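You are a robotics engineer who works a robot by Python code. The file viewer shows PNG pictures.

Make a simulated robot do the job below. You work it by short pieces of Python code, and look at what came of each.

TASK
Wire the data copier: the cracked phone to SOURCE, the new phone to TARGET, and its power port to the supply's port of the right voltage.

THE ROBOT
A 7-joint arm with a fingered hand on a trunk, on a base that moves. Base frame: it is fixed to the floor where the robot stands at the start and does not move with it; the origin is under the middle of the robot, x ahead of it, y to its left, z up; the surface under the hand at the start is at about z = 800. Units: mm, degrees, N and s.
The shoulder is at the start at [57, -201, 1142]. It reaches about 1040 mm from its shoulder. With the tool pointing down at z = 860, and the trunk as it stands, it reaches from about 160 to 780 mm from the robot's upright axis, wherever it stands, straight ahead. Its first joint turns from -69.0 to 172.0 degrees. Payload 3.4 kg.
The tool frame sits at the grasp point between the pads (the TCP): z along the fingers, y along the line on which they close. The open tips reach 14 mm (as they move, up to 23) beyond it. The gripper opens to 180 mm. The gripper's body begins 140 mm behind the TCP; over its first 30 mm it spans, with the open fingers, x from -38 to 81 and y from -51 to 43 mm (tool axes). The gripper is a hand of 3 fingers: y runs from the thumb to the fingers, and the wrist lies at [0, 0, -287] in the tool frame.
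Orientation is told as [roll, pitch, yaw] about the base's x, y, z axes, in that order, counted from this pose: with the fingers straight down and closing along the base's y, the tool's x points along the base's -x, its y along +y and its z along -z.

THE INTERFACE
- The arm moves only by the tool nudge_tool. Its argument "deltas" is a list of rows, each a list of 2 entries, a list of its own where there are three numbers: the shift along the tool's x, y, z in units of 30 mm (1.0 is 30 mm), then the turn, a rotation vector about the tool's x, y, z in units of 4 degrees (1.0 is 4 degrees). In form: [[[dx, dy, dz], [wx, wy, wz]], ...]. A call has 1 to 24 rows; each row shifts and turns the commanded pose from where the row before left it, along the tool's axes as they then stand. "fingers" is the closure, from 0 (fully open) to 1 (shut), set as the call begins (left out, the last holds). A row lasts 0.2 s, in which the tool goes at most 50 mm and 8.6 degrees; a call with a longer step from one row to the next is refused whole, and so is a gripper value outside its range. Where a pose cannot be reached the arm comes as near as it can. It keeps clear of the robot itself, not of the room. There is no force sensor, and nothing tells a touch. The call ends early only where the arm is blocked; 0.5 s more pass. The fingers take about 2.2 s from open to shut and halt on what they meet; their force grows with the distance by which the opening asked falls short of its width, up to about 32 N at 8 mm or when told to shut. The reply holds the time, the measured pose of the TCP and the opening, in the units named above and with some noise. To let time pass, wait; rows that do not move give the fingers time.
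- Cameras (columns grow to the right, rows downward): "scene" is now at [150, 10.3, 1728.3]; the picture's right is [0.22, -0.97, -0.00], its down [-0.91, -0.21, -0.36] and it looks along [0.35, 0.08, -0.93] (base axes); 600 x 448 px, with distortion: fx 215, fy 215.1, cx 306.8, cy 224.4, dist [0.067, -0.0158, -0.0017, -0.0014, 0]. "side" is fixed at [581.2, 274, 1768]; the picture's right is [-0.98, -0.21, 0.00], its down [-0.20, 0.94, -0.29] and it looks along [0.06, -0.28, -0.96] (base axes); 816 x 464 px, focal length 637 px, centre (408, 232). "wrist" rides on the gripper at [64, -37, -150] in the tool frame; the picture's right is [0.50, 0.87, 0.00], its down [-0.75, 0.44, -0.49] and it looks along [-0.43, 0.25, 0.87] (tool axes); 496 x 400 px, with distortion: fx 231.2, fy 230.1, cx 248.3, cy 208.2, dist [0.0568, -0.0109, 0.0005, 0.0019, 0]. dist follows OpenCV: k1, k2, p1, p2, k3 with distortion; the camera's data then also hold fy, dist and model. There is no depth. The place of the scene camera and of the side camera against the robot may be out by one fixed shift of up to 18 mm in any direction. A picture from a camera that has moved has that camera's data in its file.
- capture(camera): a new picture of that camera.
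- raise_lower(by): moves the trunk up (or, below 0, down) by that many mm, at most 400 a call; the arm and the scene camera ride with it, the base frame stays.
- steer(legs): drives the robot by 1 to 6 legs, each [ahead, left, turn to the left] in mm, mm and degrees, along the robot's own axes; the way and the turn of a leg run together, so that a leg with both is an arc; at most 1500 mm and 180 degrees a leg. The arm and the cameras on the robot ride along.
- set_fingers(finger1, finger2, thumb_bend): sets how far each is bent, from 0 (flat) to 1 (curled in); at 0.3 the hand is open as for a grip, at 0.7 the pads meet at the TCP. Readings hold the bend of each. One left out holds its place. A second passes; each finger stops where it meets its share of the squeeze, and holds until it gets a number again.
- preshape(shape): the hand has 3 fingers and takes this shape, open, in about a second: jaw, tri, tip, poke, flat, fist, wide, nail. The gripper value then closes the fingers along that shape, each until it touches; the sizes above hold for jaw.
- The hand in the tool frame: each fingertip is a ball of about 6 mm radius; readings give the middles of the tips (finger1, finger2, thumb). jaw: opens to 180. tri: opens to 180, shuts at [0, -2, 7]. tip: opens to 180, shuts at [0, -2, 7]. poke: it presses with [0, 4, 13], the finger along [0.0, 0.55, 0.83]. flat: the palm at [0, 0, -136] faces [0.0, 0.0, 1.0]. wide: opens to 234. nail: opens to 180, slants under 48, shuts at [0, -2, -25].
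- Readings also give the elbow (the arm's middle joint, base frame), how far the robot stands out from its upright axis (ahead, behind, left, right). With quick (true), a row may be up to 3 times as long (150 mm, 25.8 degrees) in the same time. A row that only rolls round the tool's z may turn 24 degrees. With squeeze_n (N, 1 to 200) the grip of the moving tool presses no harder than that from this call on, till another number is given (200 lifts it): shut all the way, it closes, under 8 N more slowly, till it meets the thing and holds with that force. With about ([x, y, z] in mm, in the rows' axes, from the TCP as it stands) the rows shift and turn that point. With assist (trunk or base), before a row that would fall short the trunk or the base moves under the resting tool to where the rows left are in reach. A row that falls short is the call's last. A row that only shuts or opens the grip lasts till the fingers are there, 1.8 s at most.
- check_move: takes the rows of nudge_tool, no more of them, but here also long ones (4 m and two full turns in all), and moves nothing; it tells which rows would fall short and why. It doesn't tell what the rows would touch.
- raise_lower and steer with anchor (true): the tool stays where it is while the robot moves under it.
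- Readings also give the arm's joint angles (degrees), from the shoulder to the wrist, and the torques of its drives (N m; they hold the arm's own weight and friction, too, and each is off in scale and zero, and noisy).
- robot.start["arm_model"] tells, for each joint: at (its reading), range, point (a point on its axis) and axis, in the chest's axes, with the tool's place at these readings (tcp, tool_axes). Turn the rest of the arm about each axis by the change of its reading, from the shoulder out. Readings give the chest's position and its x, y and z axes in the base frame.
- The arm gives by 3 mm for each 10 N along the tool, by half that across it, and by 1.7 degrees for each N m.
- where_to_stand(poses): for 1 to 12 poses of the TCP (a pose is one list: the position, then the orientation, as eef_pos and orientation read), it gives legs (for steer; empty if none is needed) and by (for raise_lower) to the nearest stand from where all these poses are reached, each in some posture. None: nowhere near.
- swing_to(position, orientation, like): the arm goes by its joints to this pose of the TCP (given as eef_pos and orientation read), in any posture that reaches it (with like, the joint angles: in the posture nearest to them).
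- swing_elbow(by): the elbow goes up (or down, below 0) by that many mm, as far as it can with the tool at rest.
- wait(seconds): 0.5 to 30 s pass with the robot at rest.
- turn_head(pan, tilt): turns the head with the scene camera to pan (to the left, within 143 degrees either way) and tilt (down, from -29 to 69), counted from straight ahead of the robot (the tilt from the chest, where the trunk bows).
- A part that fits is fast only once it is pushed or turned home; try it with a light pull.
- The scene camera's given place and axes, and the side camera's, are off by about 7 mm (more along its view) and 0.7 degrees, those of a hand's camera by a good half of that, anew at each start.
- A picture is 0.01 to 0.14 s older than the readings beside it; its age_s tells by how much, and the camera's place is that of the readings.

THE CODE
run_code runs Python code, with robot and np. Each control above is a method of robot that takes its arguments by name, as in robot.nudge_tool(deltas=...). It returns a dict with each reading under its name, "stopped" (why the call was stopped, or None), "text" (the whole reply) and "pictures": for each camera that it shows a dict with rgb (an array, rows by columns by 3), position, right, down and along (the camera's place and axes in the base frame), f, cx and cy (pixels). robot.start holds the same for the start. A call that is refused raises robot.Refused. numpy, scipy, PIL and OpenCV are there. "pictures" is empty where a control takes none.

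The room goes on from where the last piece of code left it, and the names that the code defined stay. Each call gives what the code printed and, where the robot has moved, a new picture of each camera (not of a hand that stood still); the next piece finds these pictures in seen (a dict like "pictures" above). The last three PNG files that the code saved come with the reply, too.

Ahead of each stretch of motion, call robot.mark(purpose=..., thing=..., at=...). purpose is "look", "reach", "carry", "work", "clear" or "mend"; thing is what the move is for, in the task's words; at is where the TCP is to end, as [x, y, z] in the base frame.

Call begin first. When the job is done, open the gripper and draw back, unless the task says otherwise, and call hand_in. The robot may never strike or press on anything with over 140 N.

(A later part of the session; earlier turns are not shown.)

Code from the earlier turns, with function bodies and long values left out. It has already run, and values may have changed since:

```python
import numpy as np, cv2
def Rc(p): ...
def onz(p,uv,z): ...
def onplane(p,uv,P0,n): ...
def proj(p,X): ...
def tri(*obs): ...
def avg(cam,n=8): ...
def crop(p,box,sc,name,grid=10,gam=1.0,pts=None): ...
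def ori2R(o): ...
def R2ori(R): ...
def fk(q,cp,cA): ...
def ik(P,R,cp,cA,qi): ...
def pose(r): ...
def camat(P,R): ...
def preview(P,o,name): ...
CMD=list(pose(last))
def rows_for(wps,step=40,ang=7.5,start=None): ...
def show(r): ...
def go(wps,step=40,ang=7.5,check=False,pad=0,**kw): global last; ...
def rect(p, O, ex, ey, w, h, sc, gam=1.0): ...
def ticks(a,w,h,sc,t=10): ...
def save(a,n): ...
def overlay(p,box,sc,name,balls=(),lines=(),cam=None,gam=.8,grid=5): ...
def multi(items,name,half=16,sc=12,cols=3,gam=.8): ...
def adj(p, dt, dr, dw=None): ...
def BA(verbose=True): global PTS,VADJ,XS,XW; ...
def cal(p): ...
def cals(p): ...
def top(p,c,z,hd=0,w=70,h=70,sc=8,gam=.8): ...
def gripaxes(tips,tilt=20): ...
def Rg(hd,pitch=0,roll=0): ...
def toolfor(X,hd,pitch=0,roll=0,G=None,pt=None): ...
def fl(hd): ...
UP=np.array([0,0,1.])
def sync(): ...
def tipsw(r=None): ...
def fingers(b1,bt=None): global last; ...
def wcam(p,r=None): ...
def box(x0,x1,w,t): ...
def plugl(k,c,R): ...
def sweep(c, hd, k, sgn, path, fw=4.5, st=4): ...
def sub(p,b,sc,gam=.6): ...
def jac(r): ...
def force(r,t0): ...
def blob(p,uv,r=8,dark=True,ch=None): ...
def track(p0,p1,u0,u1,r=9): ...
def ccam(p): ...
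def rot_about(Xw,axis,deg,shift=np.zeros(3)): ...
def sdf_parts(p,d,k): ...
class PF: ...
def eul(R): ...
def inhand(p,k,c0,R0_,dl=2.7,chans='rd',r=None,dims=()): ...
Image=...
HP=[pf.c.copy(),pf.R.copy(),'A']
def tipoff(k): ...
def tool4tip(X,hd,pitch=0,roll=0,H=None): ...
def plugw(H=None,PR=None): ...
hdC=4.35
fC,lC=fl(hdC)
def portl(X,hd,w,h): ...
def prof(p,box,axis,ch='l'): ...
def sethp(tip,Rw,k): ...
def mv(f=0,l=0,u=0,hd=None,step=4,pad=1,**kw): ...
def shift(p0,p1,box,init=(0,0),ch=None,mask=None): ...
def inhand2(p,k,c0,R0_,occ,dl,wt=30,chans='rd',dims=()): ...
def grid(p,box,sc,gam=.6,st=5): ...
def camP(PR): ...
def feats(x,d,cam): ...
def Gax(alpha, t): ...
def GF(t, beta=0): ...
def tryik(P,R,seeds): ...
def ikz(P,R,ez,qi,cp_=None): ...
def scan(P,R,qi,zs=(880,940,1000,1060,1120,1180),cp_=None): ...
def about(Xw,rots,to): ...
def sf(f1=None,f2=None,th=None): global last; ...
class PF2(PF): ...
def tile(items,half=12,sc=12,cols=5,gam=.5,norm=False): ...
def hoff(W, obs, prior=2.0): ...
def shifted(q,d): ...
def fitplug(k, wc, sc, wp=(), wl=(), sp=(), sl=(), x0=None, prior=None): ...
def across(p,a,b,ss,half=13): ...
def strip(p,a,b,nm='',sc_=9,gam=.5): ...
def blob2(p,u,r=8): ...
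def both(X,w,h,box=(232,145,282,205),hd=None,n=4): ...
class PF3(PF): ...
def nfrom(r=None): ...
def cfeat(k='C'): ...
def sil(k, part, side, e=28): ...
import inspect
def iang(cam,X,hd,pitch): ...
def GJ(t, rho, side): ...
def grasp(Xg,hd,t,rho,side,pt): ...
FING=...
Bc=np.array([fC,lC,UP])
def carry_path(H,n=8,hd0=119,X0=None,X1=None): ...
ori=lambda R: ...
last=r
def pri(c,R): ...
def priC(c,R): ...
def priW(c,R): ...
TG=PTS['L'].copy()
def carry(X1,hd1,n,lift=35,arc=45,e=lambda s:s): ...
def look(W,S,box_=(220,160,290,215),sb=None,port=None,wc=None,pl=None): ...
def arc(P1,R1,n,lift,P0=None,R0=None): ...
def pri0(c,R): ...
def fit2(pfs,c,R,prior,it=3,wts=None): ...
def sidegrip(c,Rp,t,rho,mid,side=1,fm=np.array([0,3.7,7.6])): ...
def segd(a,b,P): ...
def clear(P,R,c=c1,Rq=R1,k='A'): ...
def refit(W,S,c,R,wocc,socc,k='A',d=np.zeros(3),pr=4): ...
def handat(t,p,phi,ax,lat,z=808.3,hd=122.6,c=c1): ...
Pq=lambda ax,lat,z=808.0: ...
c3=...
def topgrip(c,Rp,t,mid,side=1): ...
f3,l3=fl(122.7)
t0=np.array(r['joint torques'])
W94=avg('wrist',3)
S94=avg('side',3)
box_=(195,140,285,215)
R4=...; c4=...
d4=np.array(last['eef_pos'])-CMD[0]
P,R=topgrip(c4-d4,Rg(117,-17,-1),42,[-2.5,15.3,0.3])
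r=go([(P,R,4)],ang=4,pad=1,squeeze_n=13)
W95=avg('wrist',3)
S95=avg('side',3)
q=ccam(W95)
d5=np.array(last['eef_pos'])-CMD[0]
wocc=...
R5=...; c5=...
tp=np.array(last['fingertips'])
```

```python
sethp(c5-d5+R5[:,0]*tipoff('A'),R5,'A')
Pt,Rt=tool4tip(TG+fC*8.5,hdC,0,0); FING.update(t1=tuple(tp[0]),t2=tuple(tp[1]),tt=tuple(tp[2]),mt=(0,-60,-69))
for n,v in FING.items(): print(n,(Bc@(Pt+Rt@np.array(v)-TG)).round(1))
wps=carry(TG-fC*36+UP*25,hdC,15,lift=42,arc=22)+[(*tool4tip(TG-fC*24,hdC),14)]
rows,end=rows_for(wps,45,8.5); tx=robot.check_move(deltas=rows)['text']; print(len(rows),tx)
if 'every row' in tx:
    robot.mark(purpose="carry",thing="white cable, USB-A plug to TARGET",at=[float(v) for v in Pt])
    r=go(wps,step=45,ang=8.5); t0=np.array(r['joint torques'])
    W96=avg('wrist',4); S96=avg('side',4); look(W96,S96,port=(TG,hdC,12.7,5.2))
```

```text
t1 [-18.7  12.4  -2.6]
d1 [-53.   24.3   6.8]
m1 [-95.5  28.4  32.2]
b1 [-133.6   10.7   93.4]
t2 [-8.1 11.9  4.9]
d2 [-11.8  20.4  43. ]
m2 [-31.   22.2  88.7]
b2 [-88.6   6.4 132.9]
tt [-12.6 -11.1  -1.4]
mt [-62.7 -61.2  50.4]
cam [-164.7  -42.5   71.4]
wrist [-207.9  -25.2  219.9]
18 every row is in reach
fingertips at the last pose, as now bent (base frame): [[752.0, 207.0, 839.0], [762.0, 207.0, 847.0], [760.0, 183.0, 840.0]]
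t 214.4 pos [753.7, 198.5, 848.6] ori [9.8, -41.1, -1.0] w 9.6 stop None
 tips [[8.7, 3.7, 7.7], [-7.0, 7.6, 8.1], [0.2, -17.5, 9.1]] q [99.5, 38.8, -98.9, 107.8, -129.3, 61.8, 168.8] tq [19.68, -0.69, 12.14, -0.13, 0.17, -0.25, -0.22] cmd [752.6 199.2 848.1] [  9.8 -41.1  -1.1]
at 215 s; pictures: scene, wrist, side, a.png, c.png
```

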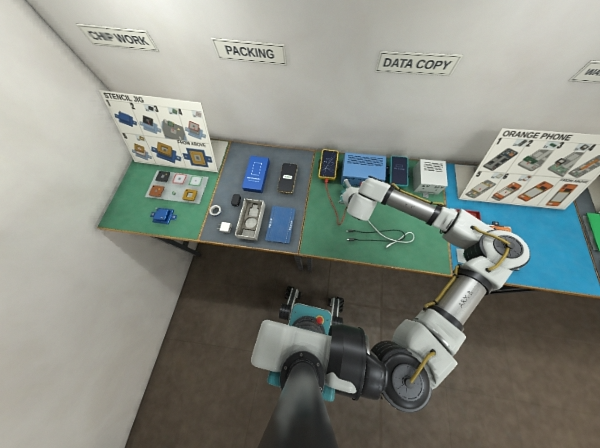

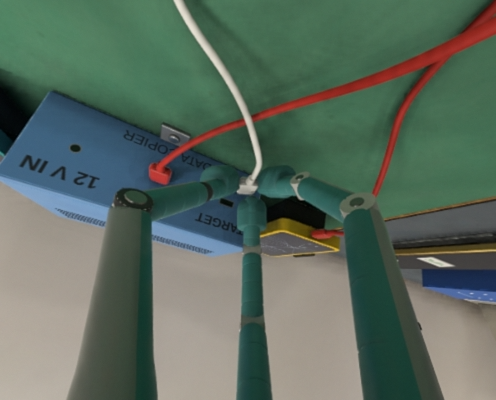

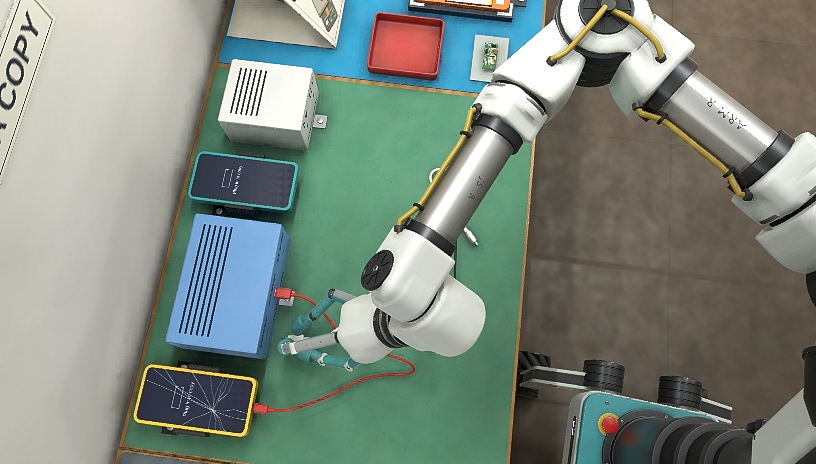

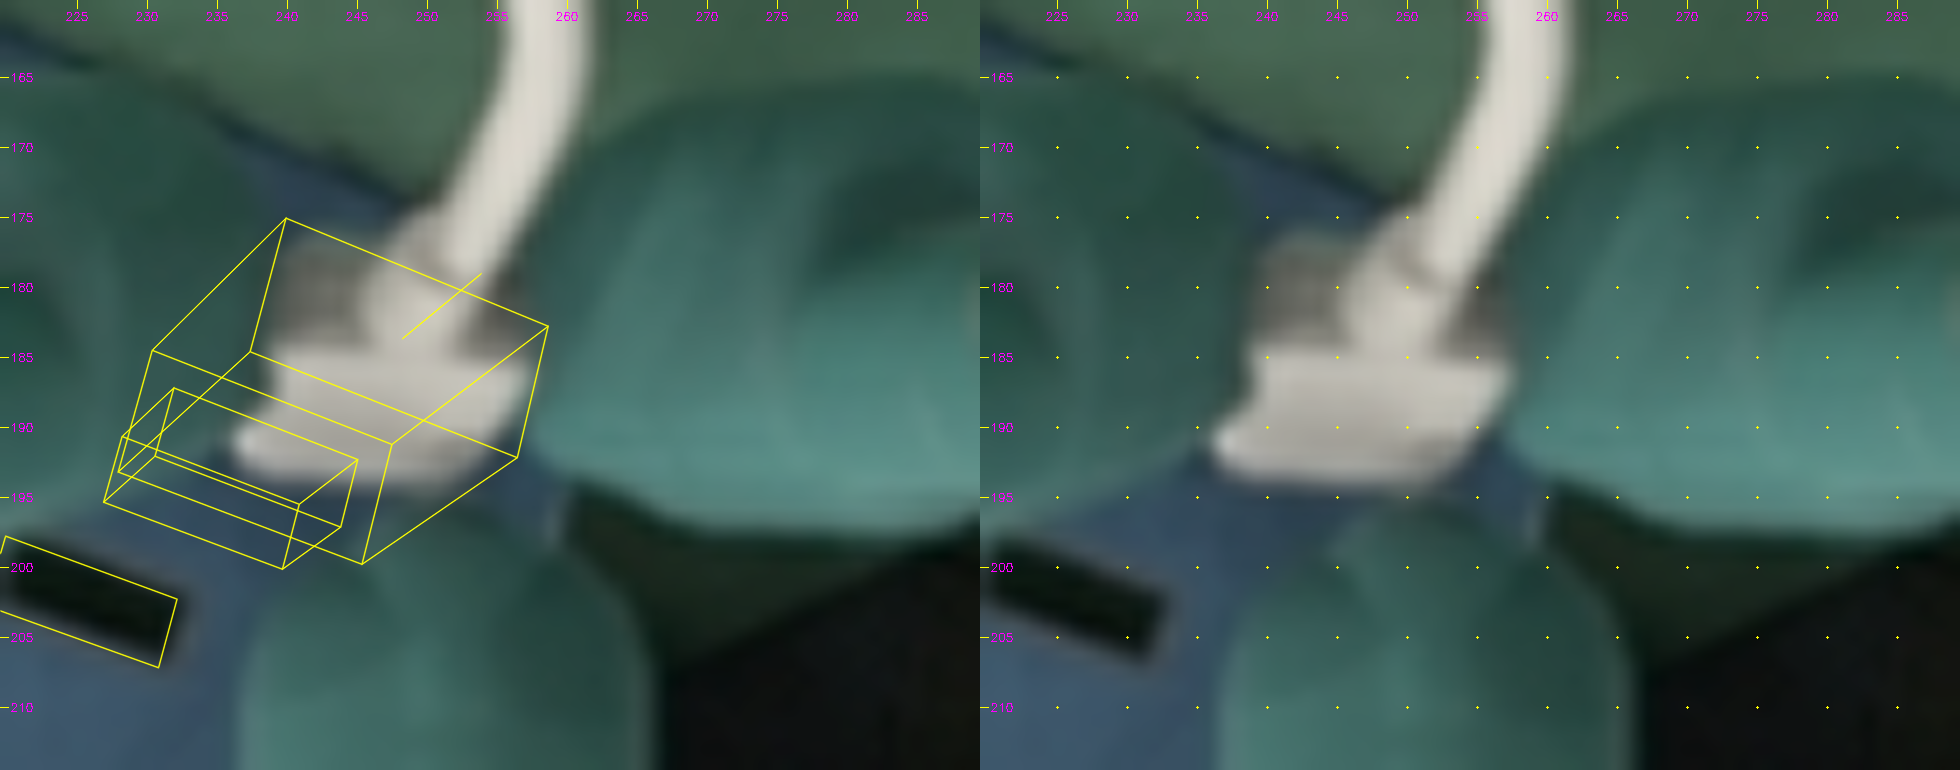

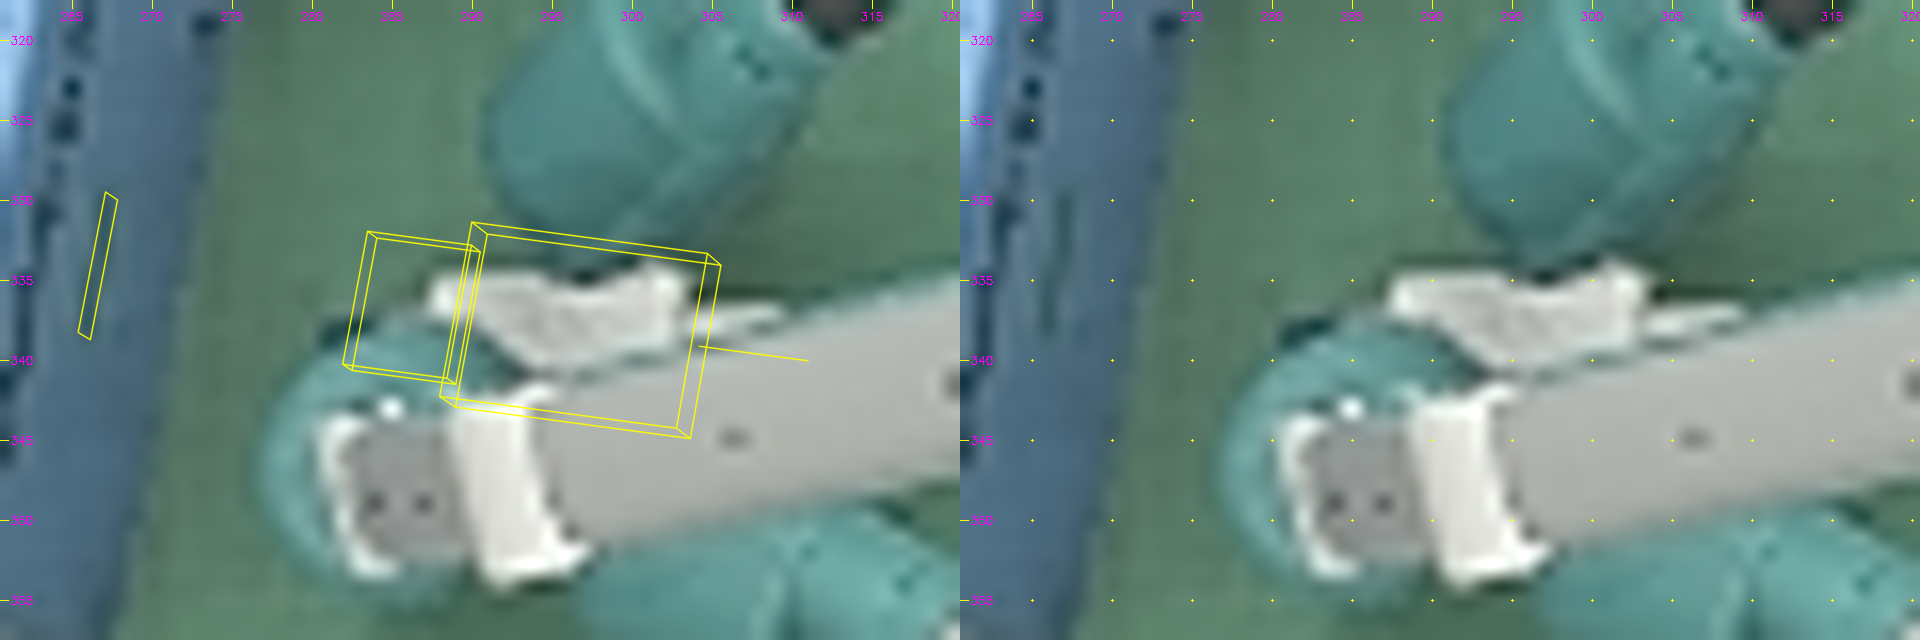

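```python
W97=avg('wrist',2); S97=avg('side',2)
print(np.abs(W97['f32']-W96['f32'])[170:200,230:262].mean(),np.abs(W97['f32']-W96['f32'])[200:215,215:235].mean())
q=ccam(W97)
d7,res=hoff(W97,[(PTS['P'],tuple(blob2(W97,(76,148)) if False else (75.7,148.3))),(TG+lC*6.35-UP*2.6,(232.9,202.1)),(TG+lC*6.35+UP*2.6,(231.4,206.8))],prior=1.5); print(d7,res.round(1))
X0,e0=plugw(); Rw=Rg(hdC+11,-5,-17); cc=CMD[0]+CMD[1]@HP[0]+lC*2+fC*1
wocc=[[(250,160),(270,160),(270,215),(236,215),(244,196),(252,195),(258,187),(257,178),(250,176)],[(215,160),(239,160),(239,188),(235,190),(230,195),(215,198)]]
socc=[[(270,339),(284,337.5),(289,337.5),(294,341.5),(315,336),(315,360),(270,360)],[(290,320),(305,320),(301,333.5),(297,335),(292,333.5)]]
c7,R7=refit(W97,S97,cc,Rw,wocc,socc,d=d7)
tp=np.array(last['fingertips']); print(clear(CMD[0]+d7,CMD[1],c7,R7)); save(grid(W97,(55,125,105,170),14,.8),'b.png')
```

```text
4.4874134 3.0497222
[ 0.84 -0.29  0.15] [ 0.2 -0.2 -0.4 -0.2  0.2  0.5  0.6 -0.2  0.1]
[760.24 196.81 842.66] [ 19.37  -6.79 -22.65]
(array([[ -5.2,  11.2,  -1.8],
       [  5.8,   6.2,   9. ],
       [ -3.6, -10.6,  -8.7]]), array([-2.7, -1. ,  0.2]), array([837.3, 847.9, 839.2]))
at 215 s; pictures: a.png, c.png, b.png
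```

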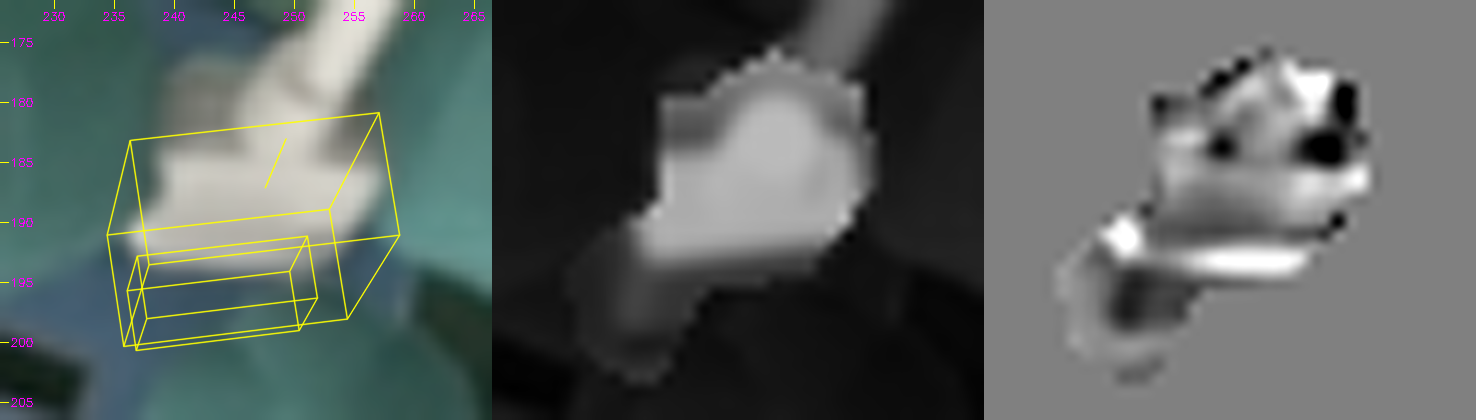

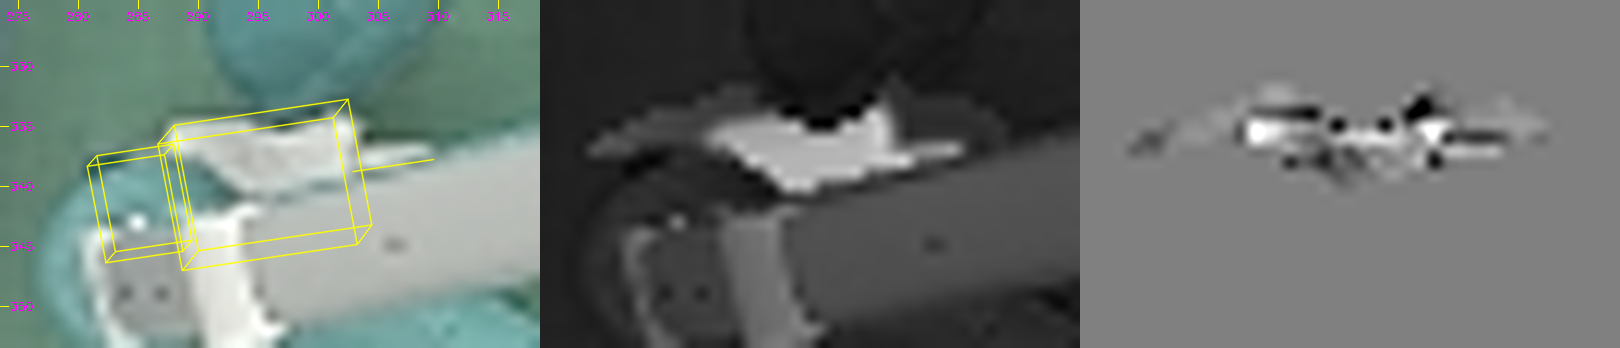

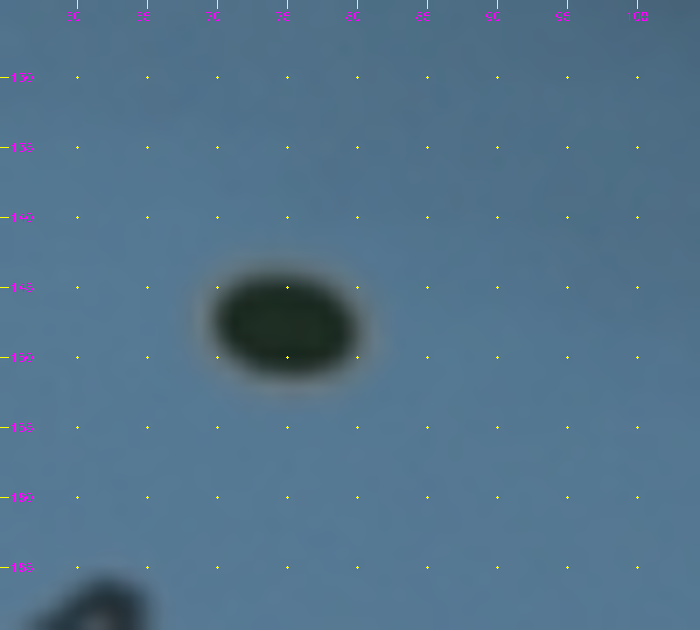

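```python
d7,res=hoff(W97,[(PTS['P'],(74.9,147.7)),(TG+lC*6.35-UP*2.6,(232.9,202.1)),(TG+lC*6.35+UP*2.6,(231.4,206.8))],prior=1.5); print(d7,res.round(1))
wc=shifted(ccam(W97),d7); sc=cals(S97)
x97=fitplug('A',wc,sc,wp=[((-20.75,0,0),(252.7,177.7))],
 wl=[((-10.75,-4,4),(-10.75,4,4),(241,184.5)),((-10.75,-4,4),(-10.75,4,4),(255,185.5)),((10.75,-4,4),(10.75,4,4),(239,193.8)),((10.75,-4,4),(10.75,4,4),(250,194.3)),
     ((0,7.5,2.8),(10,7.5,2.8),(256.8,188)),((0,7.5,2.8),(10,7.5,2.8),(253.3,193)),((-10.75,-4,-4),(-10.75,4,-4),(243,176.1))],
 sl=[((0,-7.8,1.5),(10,-7.8,1.5),(290,334.4)),((0,-7.8,1.5),(10,-7.8,1.5),(301.5,333.8)),((10.75,-7,0),(10.75,-7,4),(287.4,336)) if False else ((10.75,-7,3),(10.75,0,3),(287.4,336.3)),((-10.75,-7,0),(-10.75,0,0),(303.2,335.6)),((11,-6,-1.5),(20,-6,-1.5),(282.5,337.4))],
 x0=np.r_[X0,hdC+11,-5,-17],prior=lambda x:np.r_[x[4]/20])
R7=Rg(*x97[3:]); c7=x97[:3]-R7[:,0]*tipoff('A')
look(W97,S97,port=(TG,hdC,12.7,5.2),wc=wc,pl=plugl('A',c7,R7)); print(clear(CMD[0]+d7,CMD[1],c7,R7))
```

```text
[ 1.68  0.02 -0.06] [ 0.1  0.4 -0.4 -0.6  0.2  0.1  1.1  0.  -0. ]
tip [780.15 202.05 836.08] hd,pitch,roll [ 15.99  -4.61 -13.94] sd [0.46 0.34 0.4  0.83 0.79 1.69] res [-0.9 -2.7 -2.2 -1.8  0.3  0.1  0.3 -0.1  2.   1.8  0.9  0.7 -0.8 -1.5
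 -0.2]
(array([[ -5.8,   9.7,   1.3],
       [  5.6,   7.3,  12.5],
       [ -2.8, -12.7,  -2.1]]), array([-4.1,  2.6, -1.2]), array([837.1, 847.6, 839. ]))
at 215 s; pictures: a.png, c.png
```

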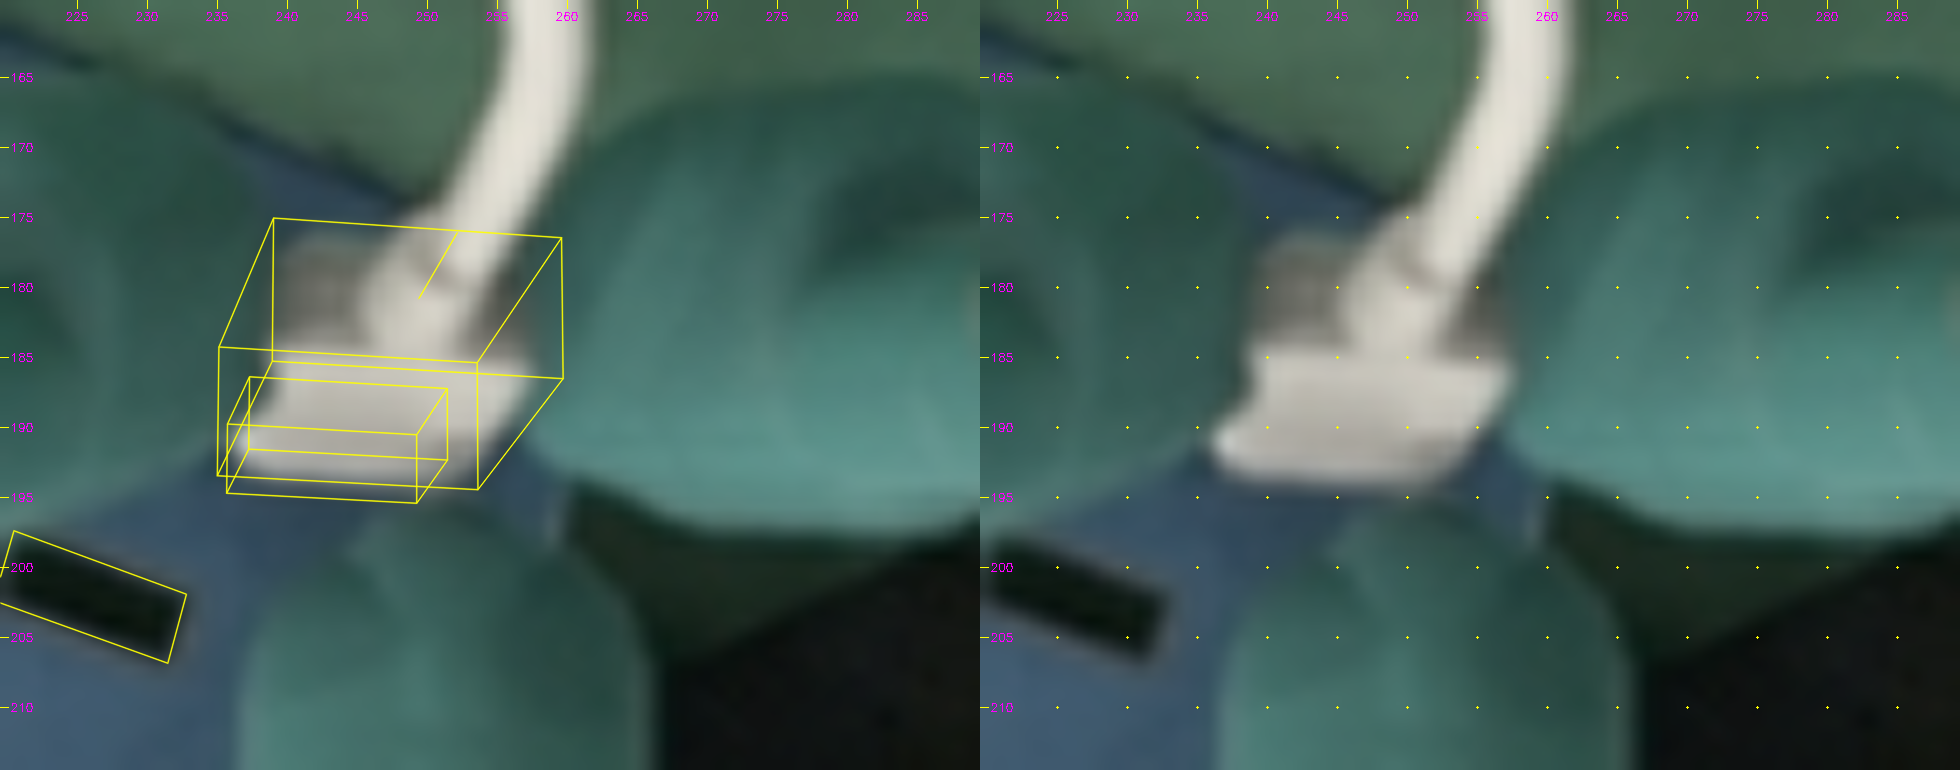

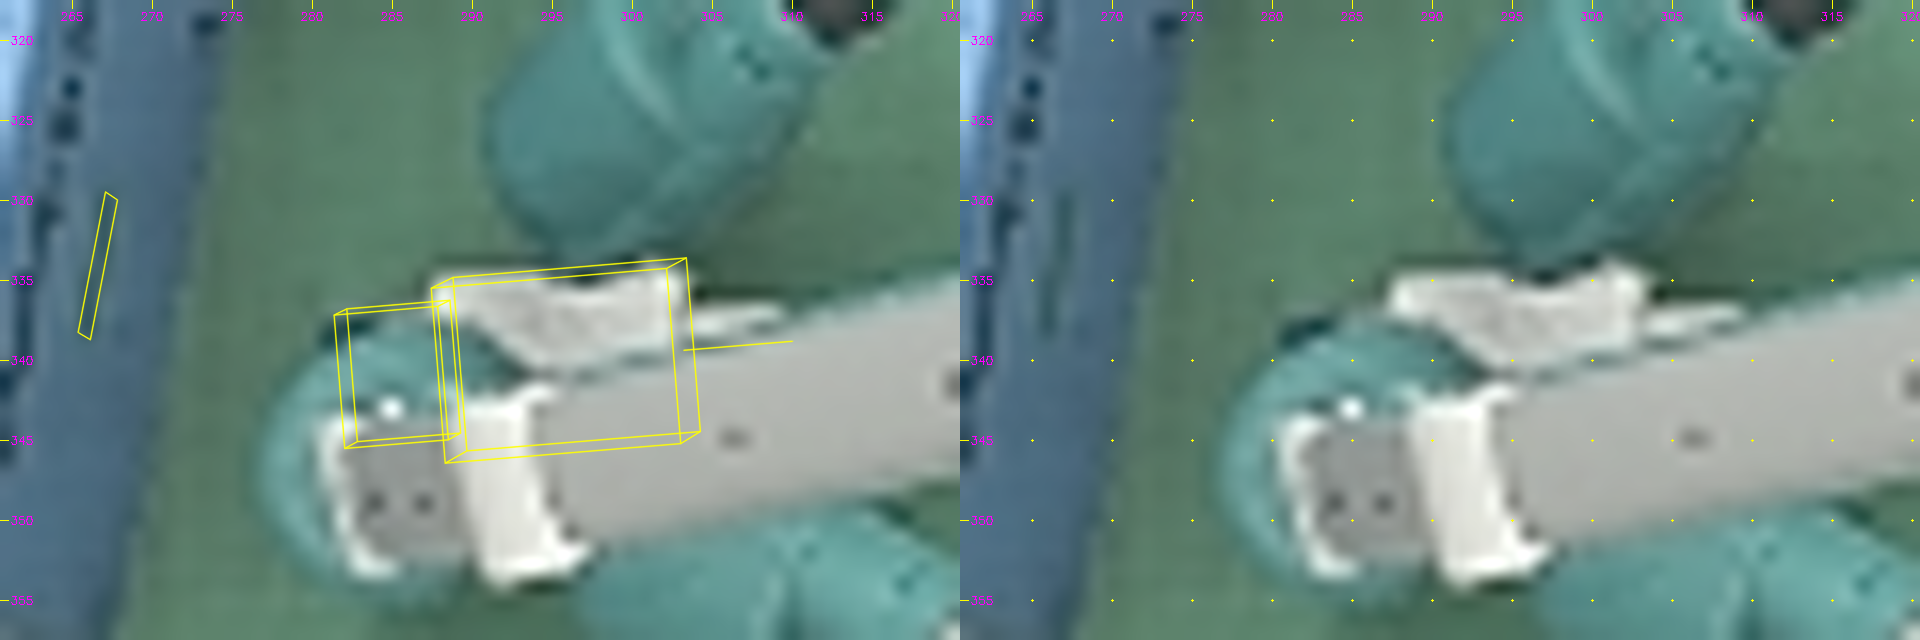

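```python
sethp(x97[:3]-d7,R7,'A'); TGq=TG-d7
wps=[tool4tip(TGq-fC*8,hdC,0,0)]
rows,end=rows_for(wps,6,5); tx=robot.check_move(deltas=rows+rows_for([tool4tip(TGq+fC*18,hdC,0,0)],30,5,start=end)[0])['text']; print(len(rows),tx)
Pt,Rt=tool4tip(TG+fC*8.5,hdC,0,0); FING.update(t1=tuple(tp[0]),t2=tuple(tp[1]),tt=tuple(tp[2]))
for n,v in FING.items(): print(n,(Bc@(Pt+Rt@np.array(v)-TG)).round(1))
if 'every row' in tx:
    robot.mark(purpose="work",thing="white cable, plug into TARGET",at=[float(v) for v in Pt])
    r=go(wps,step=6,ang=5); t0=np.array(r['joint torques'])
    W98=avg('wrist',3); S98=avg('side',3); look(W98,S98,port=(TGq,hdC,12.7,5.2))
```

```text
4 every row is in reach
fingertips at the last pose, as now bent (base frame): [[793.0, 210.0, 841.0], [804.0, 202.0, 852.0], [798.0, 187.0, 841.0]]
t1 [-17.6   9.7   1.3]
d1 [-48.3  27.   14.3]
m1 [-91.1  33.8  38.7]
b1 [-136.7   10.6   92.4]
t2 [-6.2  7.3 12.5]
d2 [-11.8   5.7  49.5]
m2 [-33.9   0.6  93.6]
b2 [-96.8 -12.6 130.7]
tt [-14.6 -12.7  -2.1]
mt [-78.5 -62.3  34.7]
cam [-176.   -27.8   56.9]
wrist [-226.7  -37.8  203.7]
t 216.0 pos [768.6, 196.8, 853.3] ori [28.8, -39.6, -25.9] w 9.3 stop None
 tips [[12.0, 7.4, 8.5], [-7.0, 3.0, 7.1], [0.3, -15.3, 7.7]] q [74.0, 41.3, -69.3, 110.3, -141.6, 69.7, 173.2] tq [18.65, 1.93, 11.84, 2.41, 0.3, -0.41, -0.22] cmd [767.3 196.6 852. ] [ 29.  -39.7 -25.8]
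at 216 s; pictures: scene, wrist, side, a.png, c.png
```

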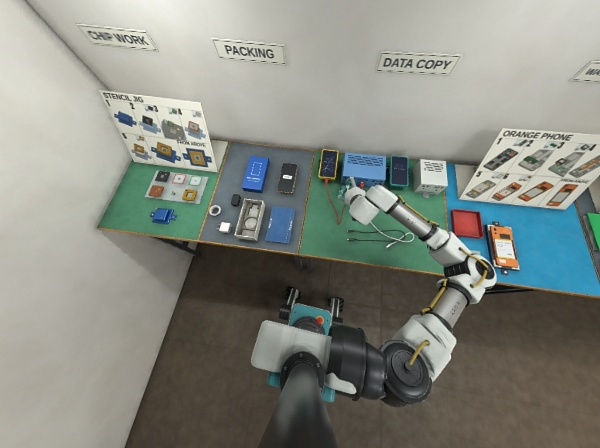

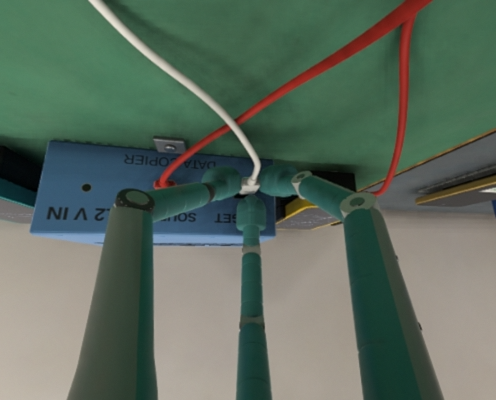

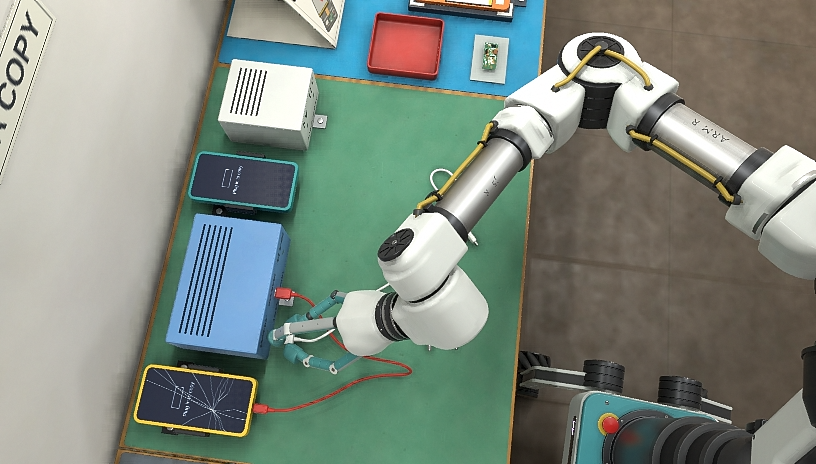

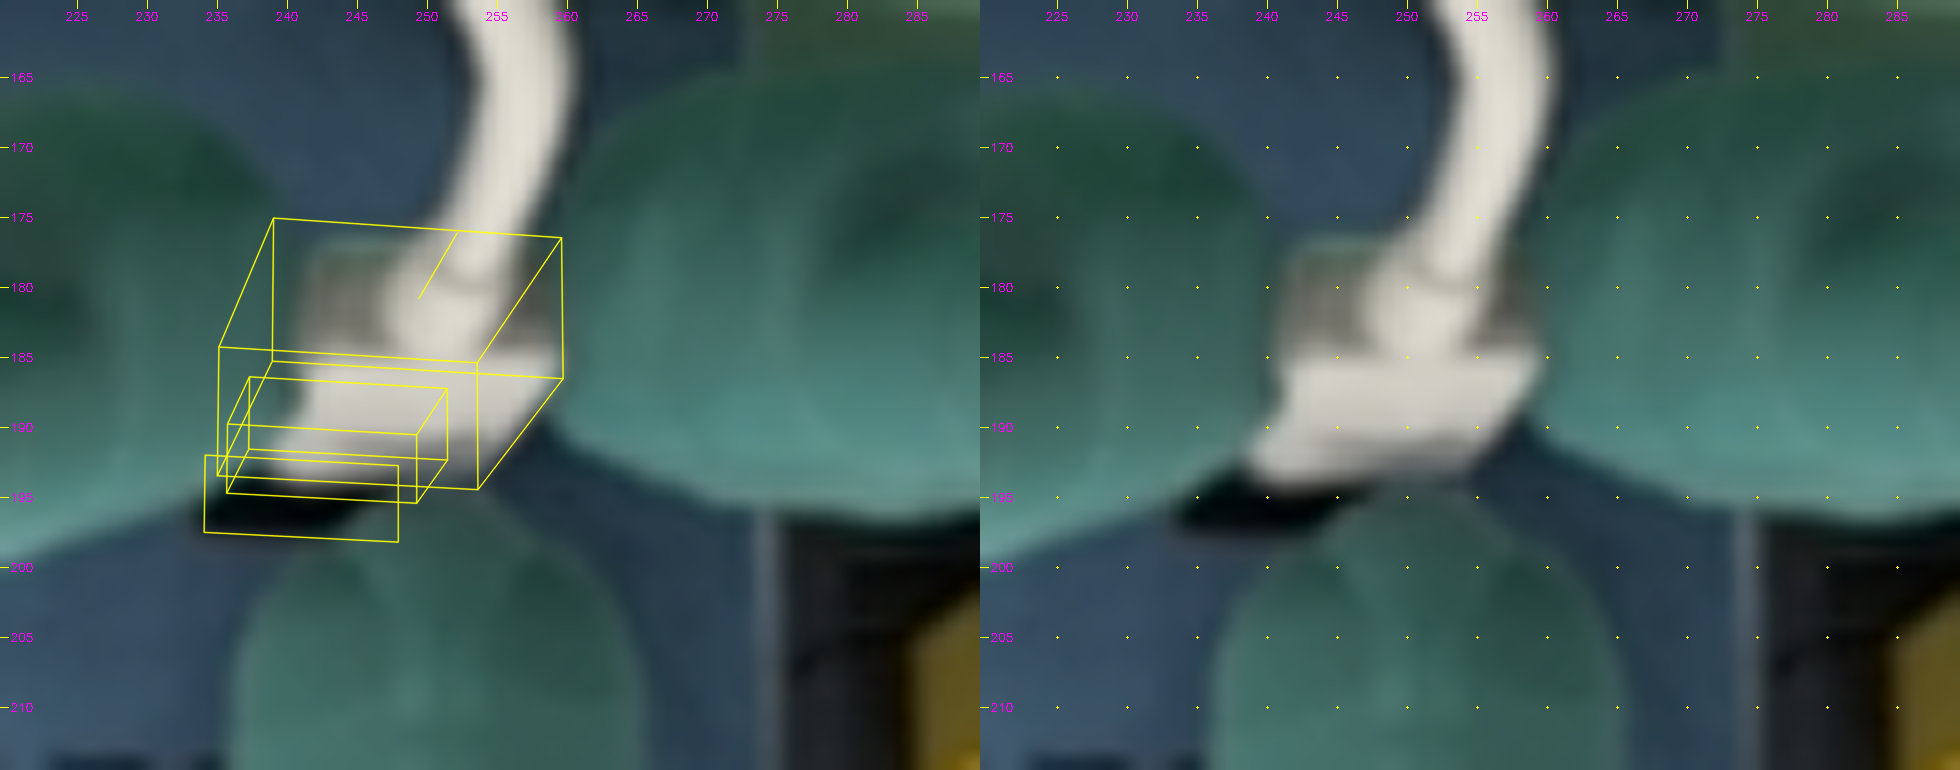

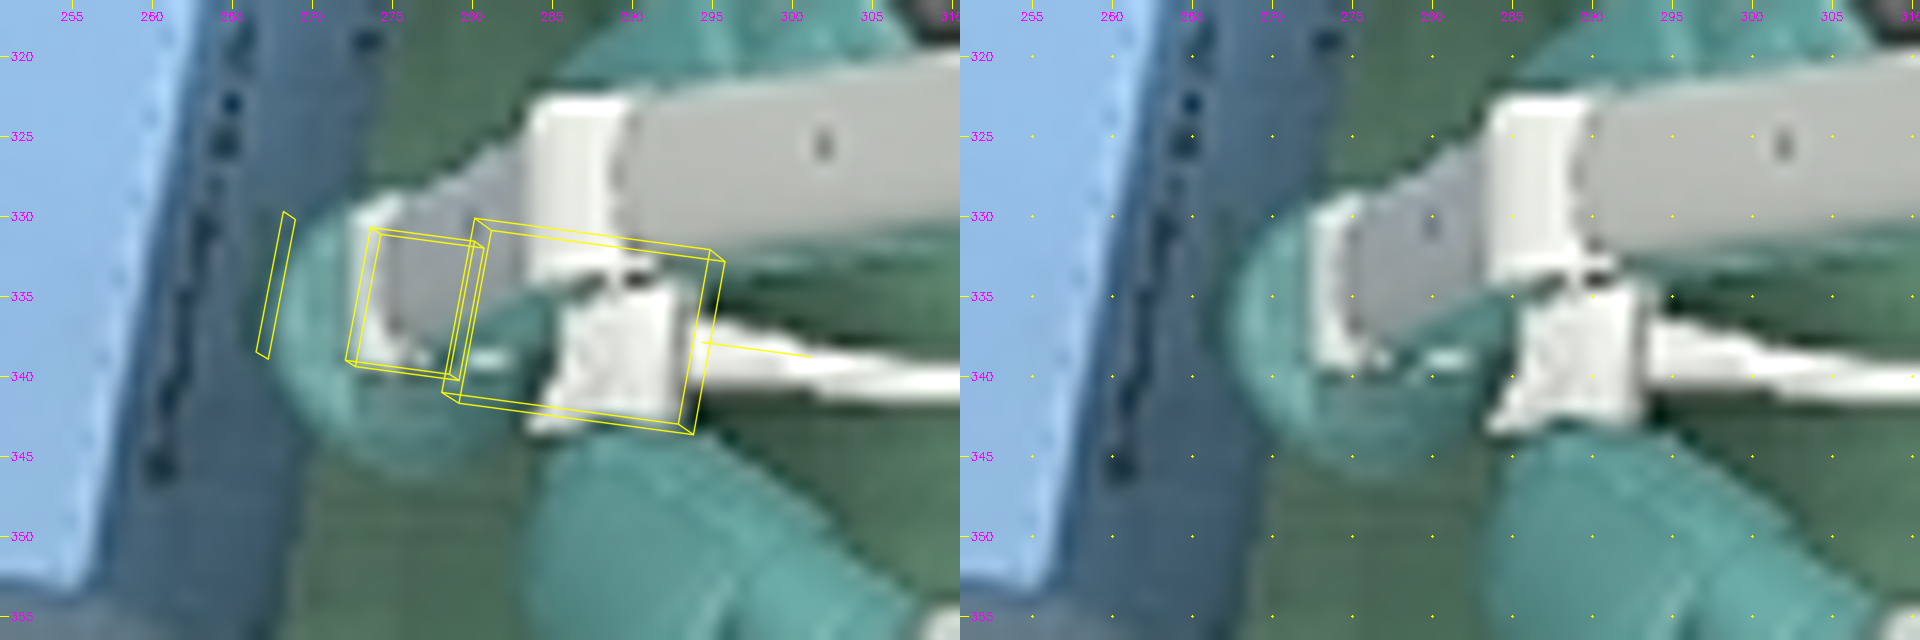

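```python
save(np.hstack([grid(W98,(70,170,105,205),16,.8),grid(W98,(228,170,263,205),16,.5),grid(W98,(228,170,263,205),16,1.3)]),'b.png')
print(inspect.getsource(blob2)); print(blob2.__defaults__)
```

```text
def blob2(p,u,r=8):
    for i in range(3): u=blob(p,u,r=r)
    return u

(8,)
at 216 s; pictures: b.png
```

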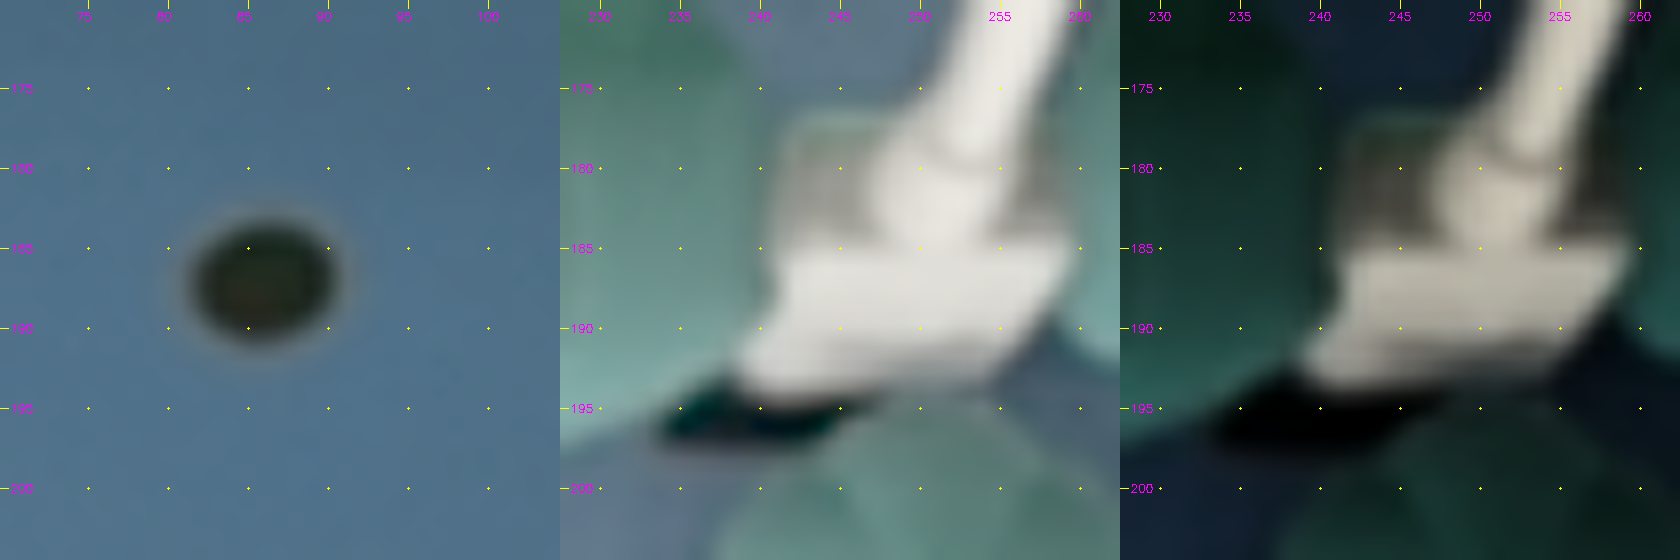

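```python
d8,res=hoff(W98,[(PTS['P'],(86,187.3)),(TG-lC*6.35+UP*2.6,(233.2,197.4))],prior=1.5); print(d8,res.round(1))
wc=shifted(ccam(W98),d8); sc=cals(S98); X0,e0=plugw()
x98=fitplug('A',wc,sc,wp=[((-20.75,0,0),(253.2,177.3))],
 wl=[((-10.75,-4,4),(-10.75,4,4),(243,185.4)),((-10.75,-4,4),(-10.75,4,4),(257,184.7)),((10.75,-4,4),(10.75,4,4),(242,194.3)),((10.75,-4,4),(10.75,4,4),(253,193.2)),
     ((0,7.5,2.8),(10,7.5,2.8),(258.8,187)),((0,7.5,2.8),(10,7.5,2.8),(255.2,192)),((-10.75,-4,-4),(-10.75,4,-4),(245,176.4))],
 sp=[((-16,0,0),(297,338.5))],
 sl=[((0,7.8,-1.5),(10,7.8,-1.5),(285,343.5)),((-10.75,-7,4),(-10.75,0,4),(292.8,336)),((-10.75,-7,4),(-10.75,0,4),(292.6,341))],
 x0=np.r_[X0+lC*2,hdC+4,0,-6],prior=lambda x:np.r_[x[4]/20])
R8=Rg(*x98[3:]); c8=x98[:3]-R8[:,0]*tipoff('A'); tp=np.array(last['fingertips'])
look(W98,S98,port=(TG,hdC,12.7,5.2),wc=wc,pl=plugl('A',c8,R8)); print(clear(CMD[0]+d8,CMD[1],c8,R8),Bc@(x98[:3]-TG))
```

```text
[0.63 0.61 0.25] [ 0.1 -0.  -0.1  0.1  0.4  0.4  0.2]
tip [795.02 199.51 841.01] hd,pitch,roll [ 6.47 -0.2  -7.  ] sd [0.39 0.51 0.38 1.02 0.78 1.74] res [-0.6 -2.3 -2.1 -1.4  0.6 -0.  -0.6  0.2  1.2 -0.3  1.2  0.2  0.6 -0.4
 -0. ]
(array([[ -7. ,  13.2,   2.2],
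       [  3.4,  -0.1,  12.1],
       [ -4.7, -12. ,  -1.4]]), array([-0.7,  2.1, -1.8]), array([841.6, 853.1, 841.2])) [-8.32  2.85 -0.26]
at 216 s; pictures: a.png, c.png
```

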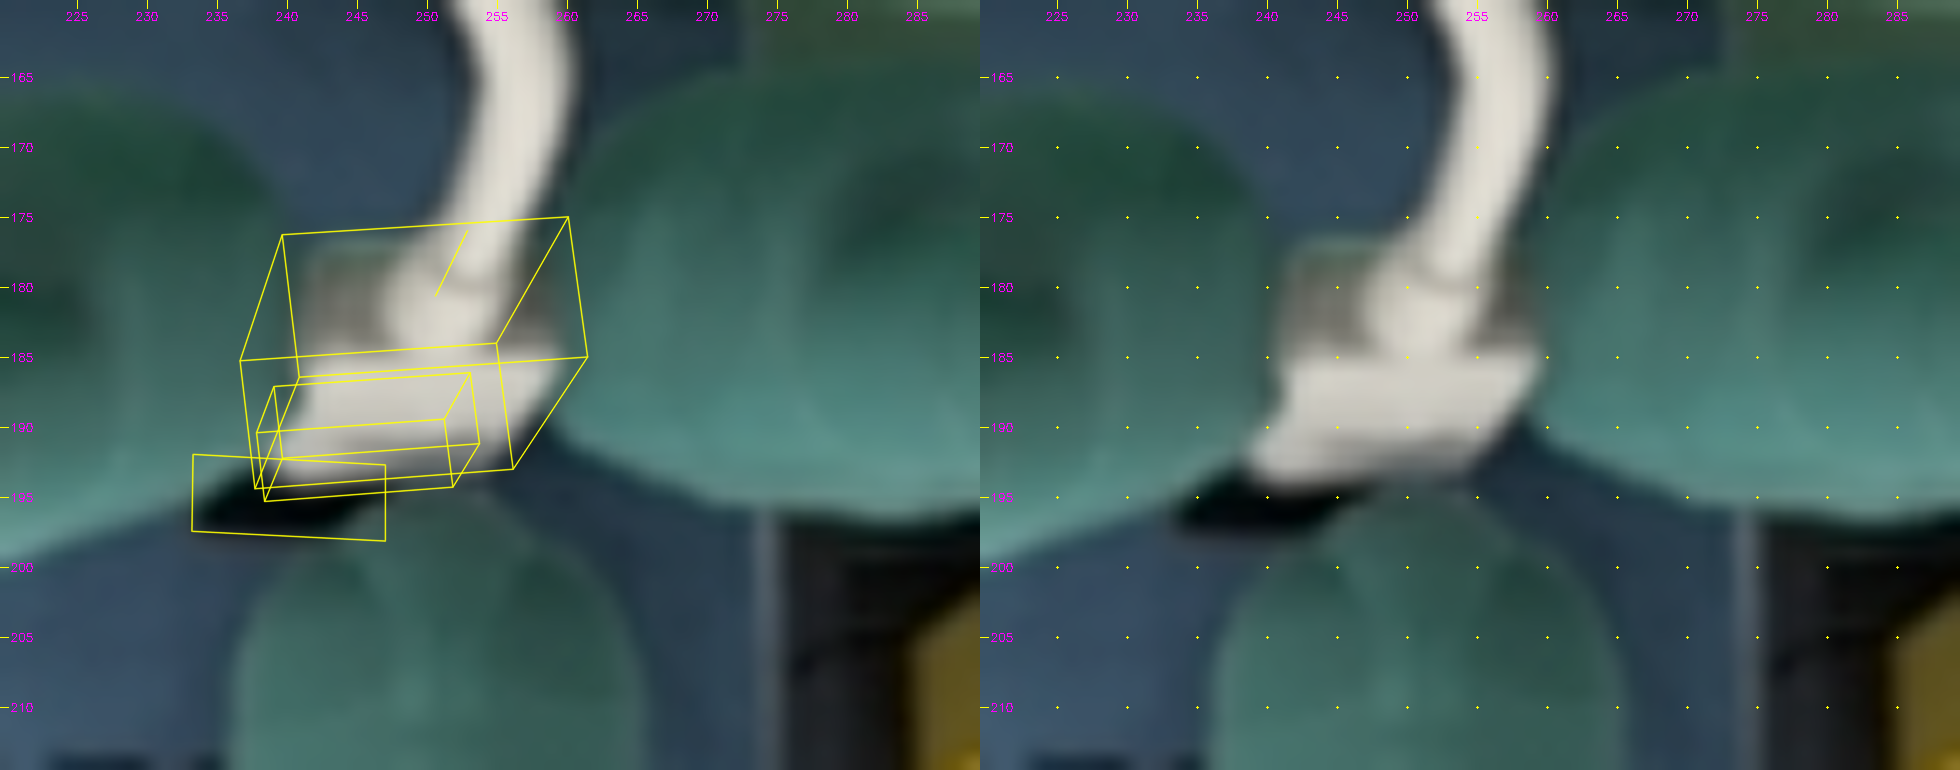

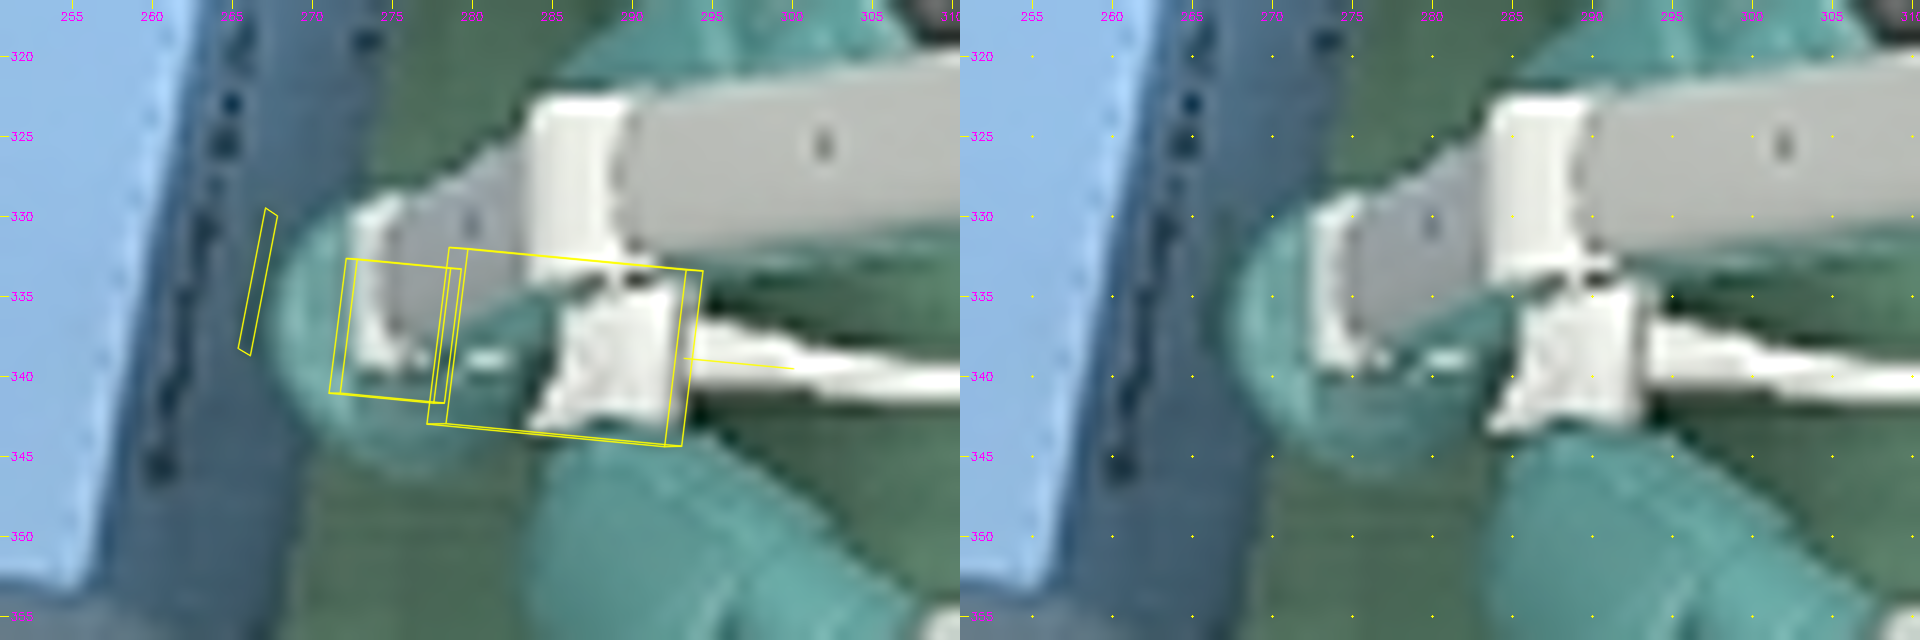

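```python
sethp(x98[:3]-d8,R8,'A'); TGq=TG-d8
wps=[tool4tip(TGq-fC*1.5,hdC,0,0)]
rows,end=rows_for(wps,4,4); tx=robot.check_move(deltas=rows+rows_for([tool4tip(TGq+fC*18,hdC,0,0)],30,5,start=end)[0])['text']; print(len(rows),tx)
if 'every row' in tx:
    r=go(wps,step=4,ang=4); t0=np.array(r['joint torques']); print(r['elbow'])
    W99=avg('wrist',3); S99=avg('side',2); look(W99,S99,port=(TGq,hdC,12.7,5.2))
    print(blob2(W99,proj(ccam(W99),PTS['P']-d8)),proj(ccam(W99),PTS['P']-d8))
```

```text
2 every row is in reach
fingertips at the last pose, as now bent (base frame): [[793.0, 209.0, 842.0], [804.0, 198.0, 853.0], [798.0, 185.0, 840.0]]
t 217.0 pos [774.1, 193.6, 851.0] ori [36.4, -35.8, -32.6] w 9.3 stop None
 tips [[12.0, 7.4, 8.5], [-7.0, 3.0, 7.1], [0.3, -15.3, 7.7]] q [66.6, 42.0, -60.9, 109.9, -141.8, 66.7, 173.1] tq [18.34, 3.1, 11.65, 3.04, 0.29, -0.31, -0.24] cmd [774.3 193.9 852.2] [ 36.5 -35.9 -32.5]
[411.2, -190.8, 999.1]
[ 86.78 205.59] [ 87.54 204.92]
at 217 s; pictures: scene, wrist, side, a.png, c.png
```

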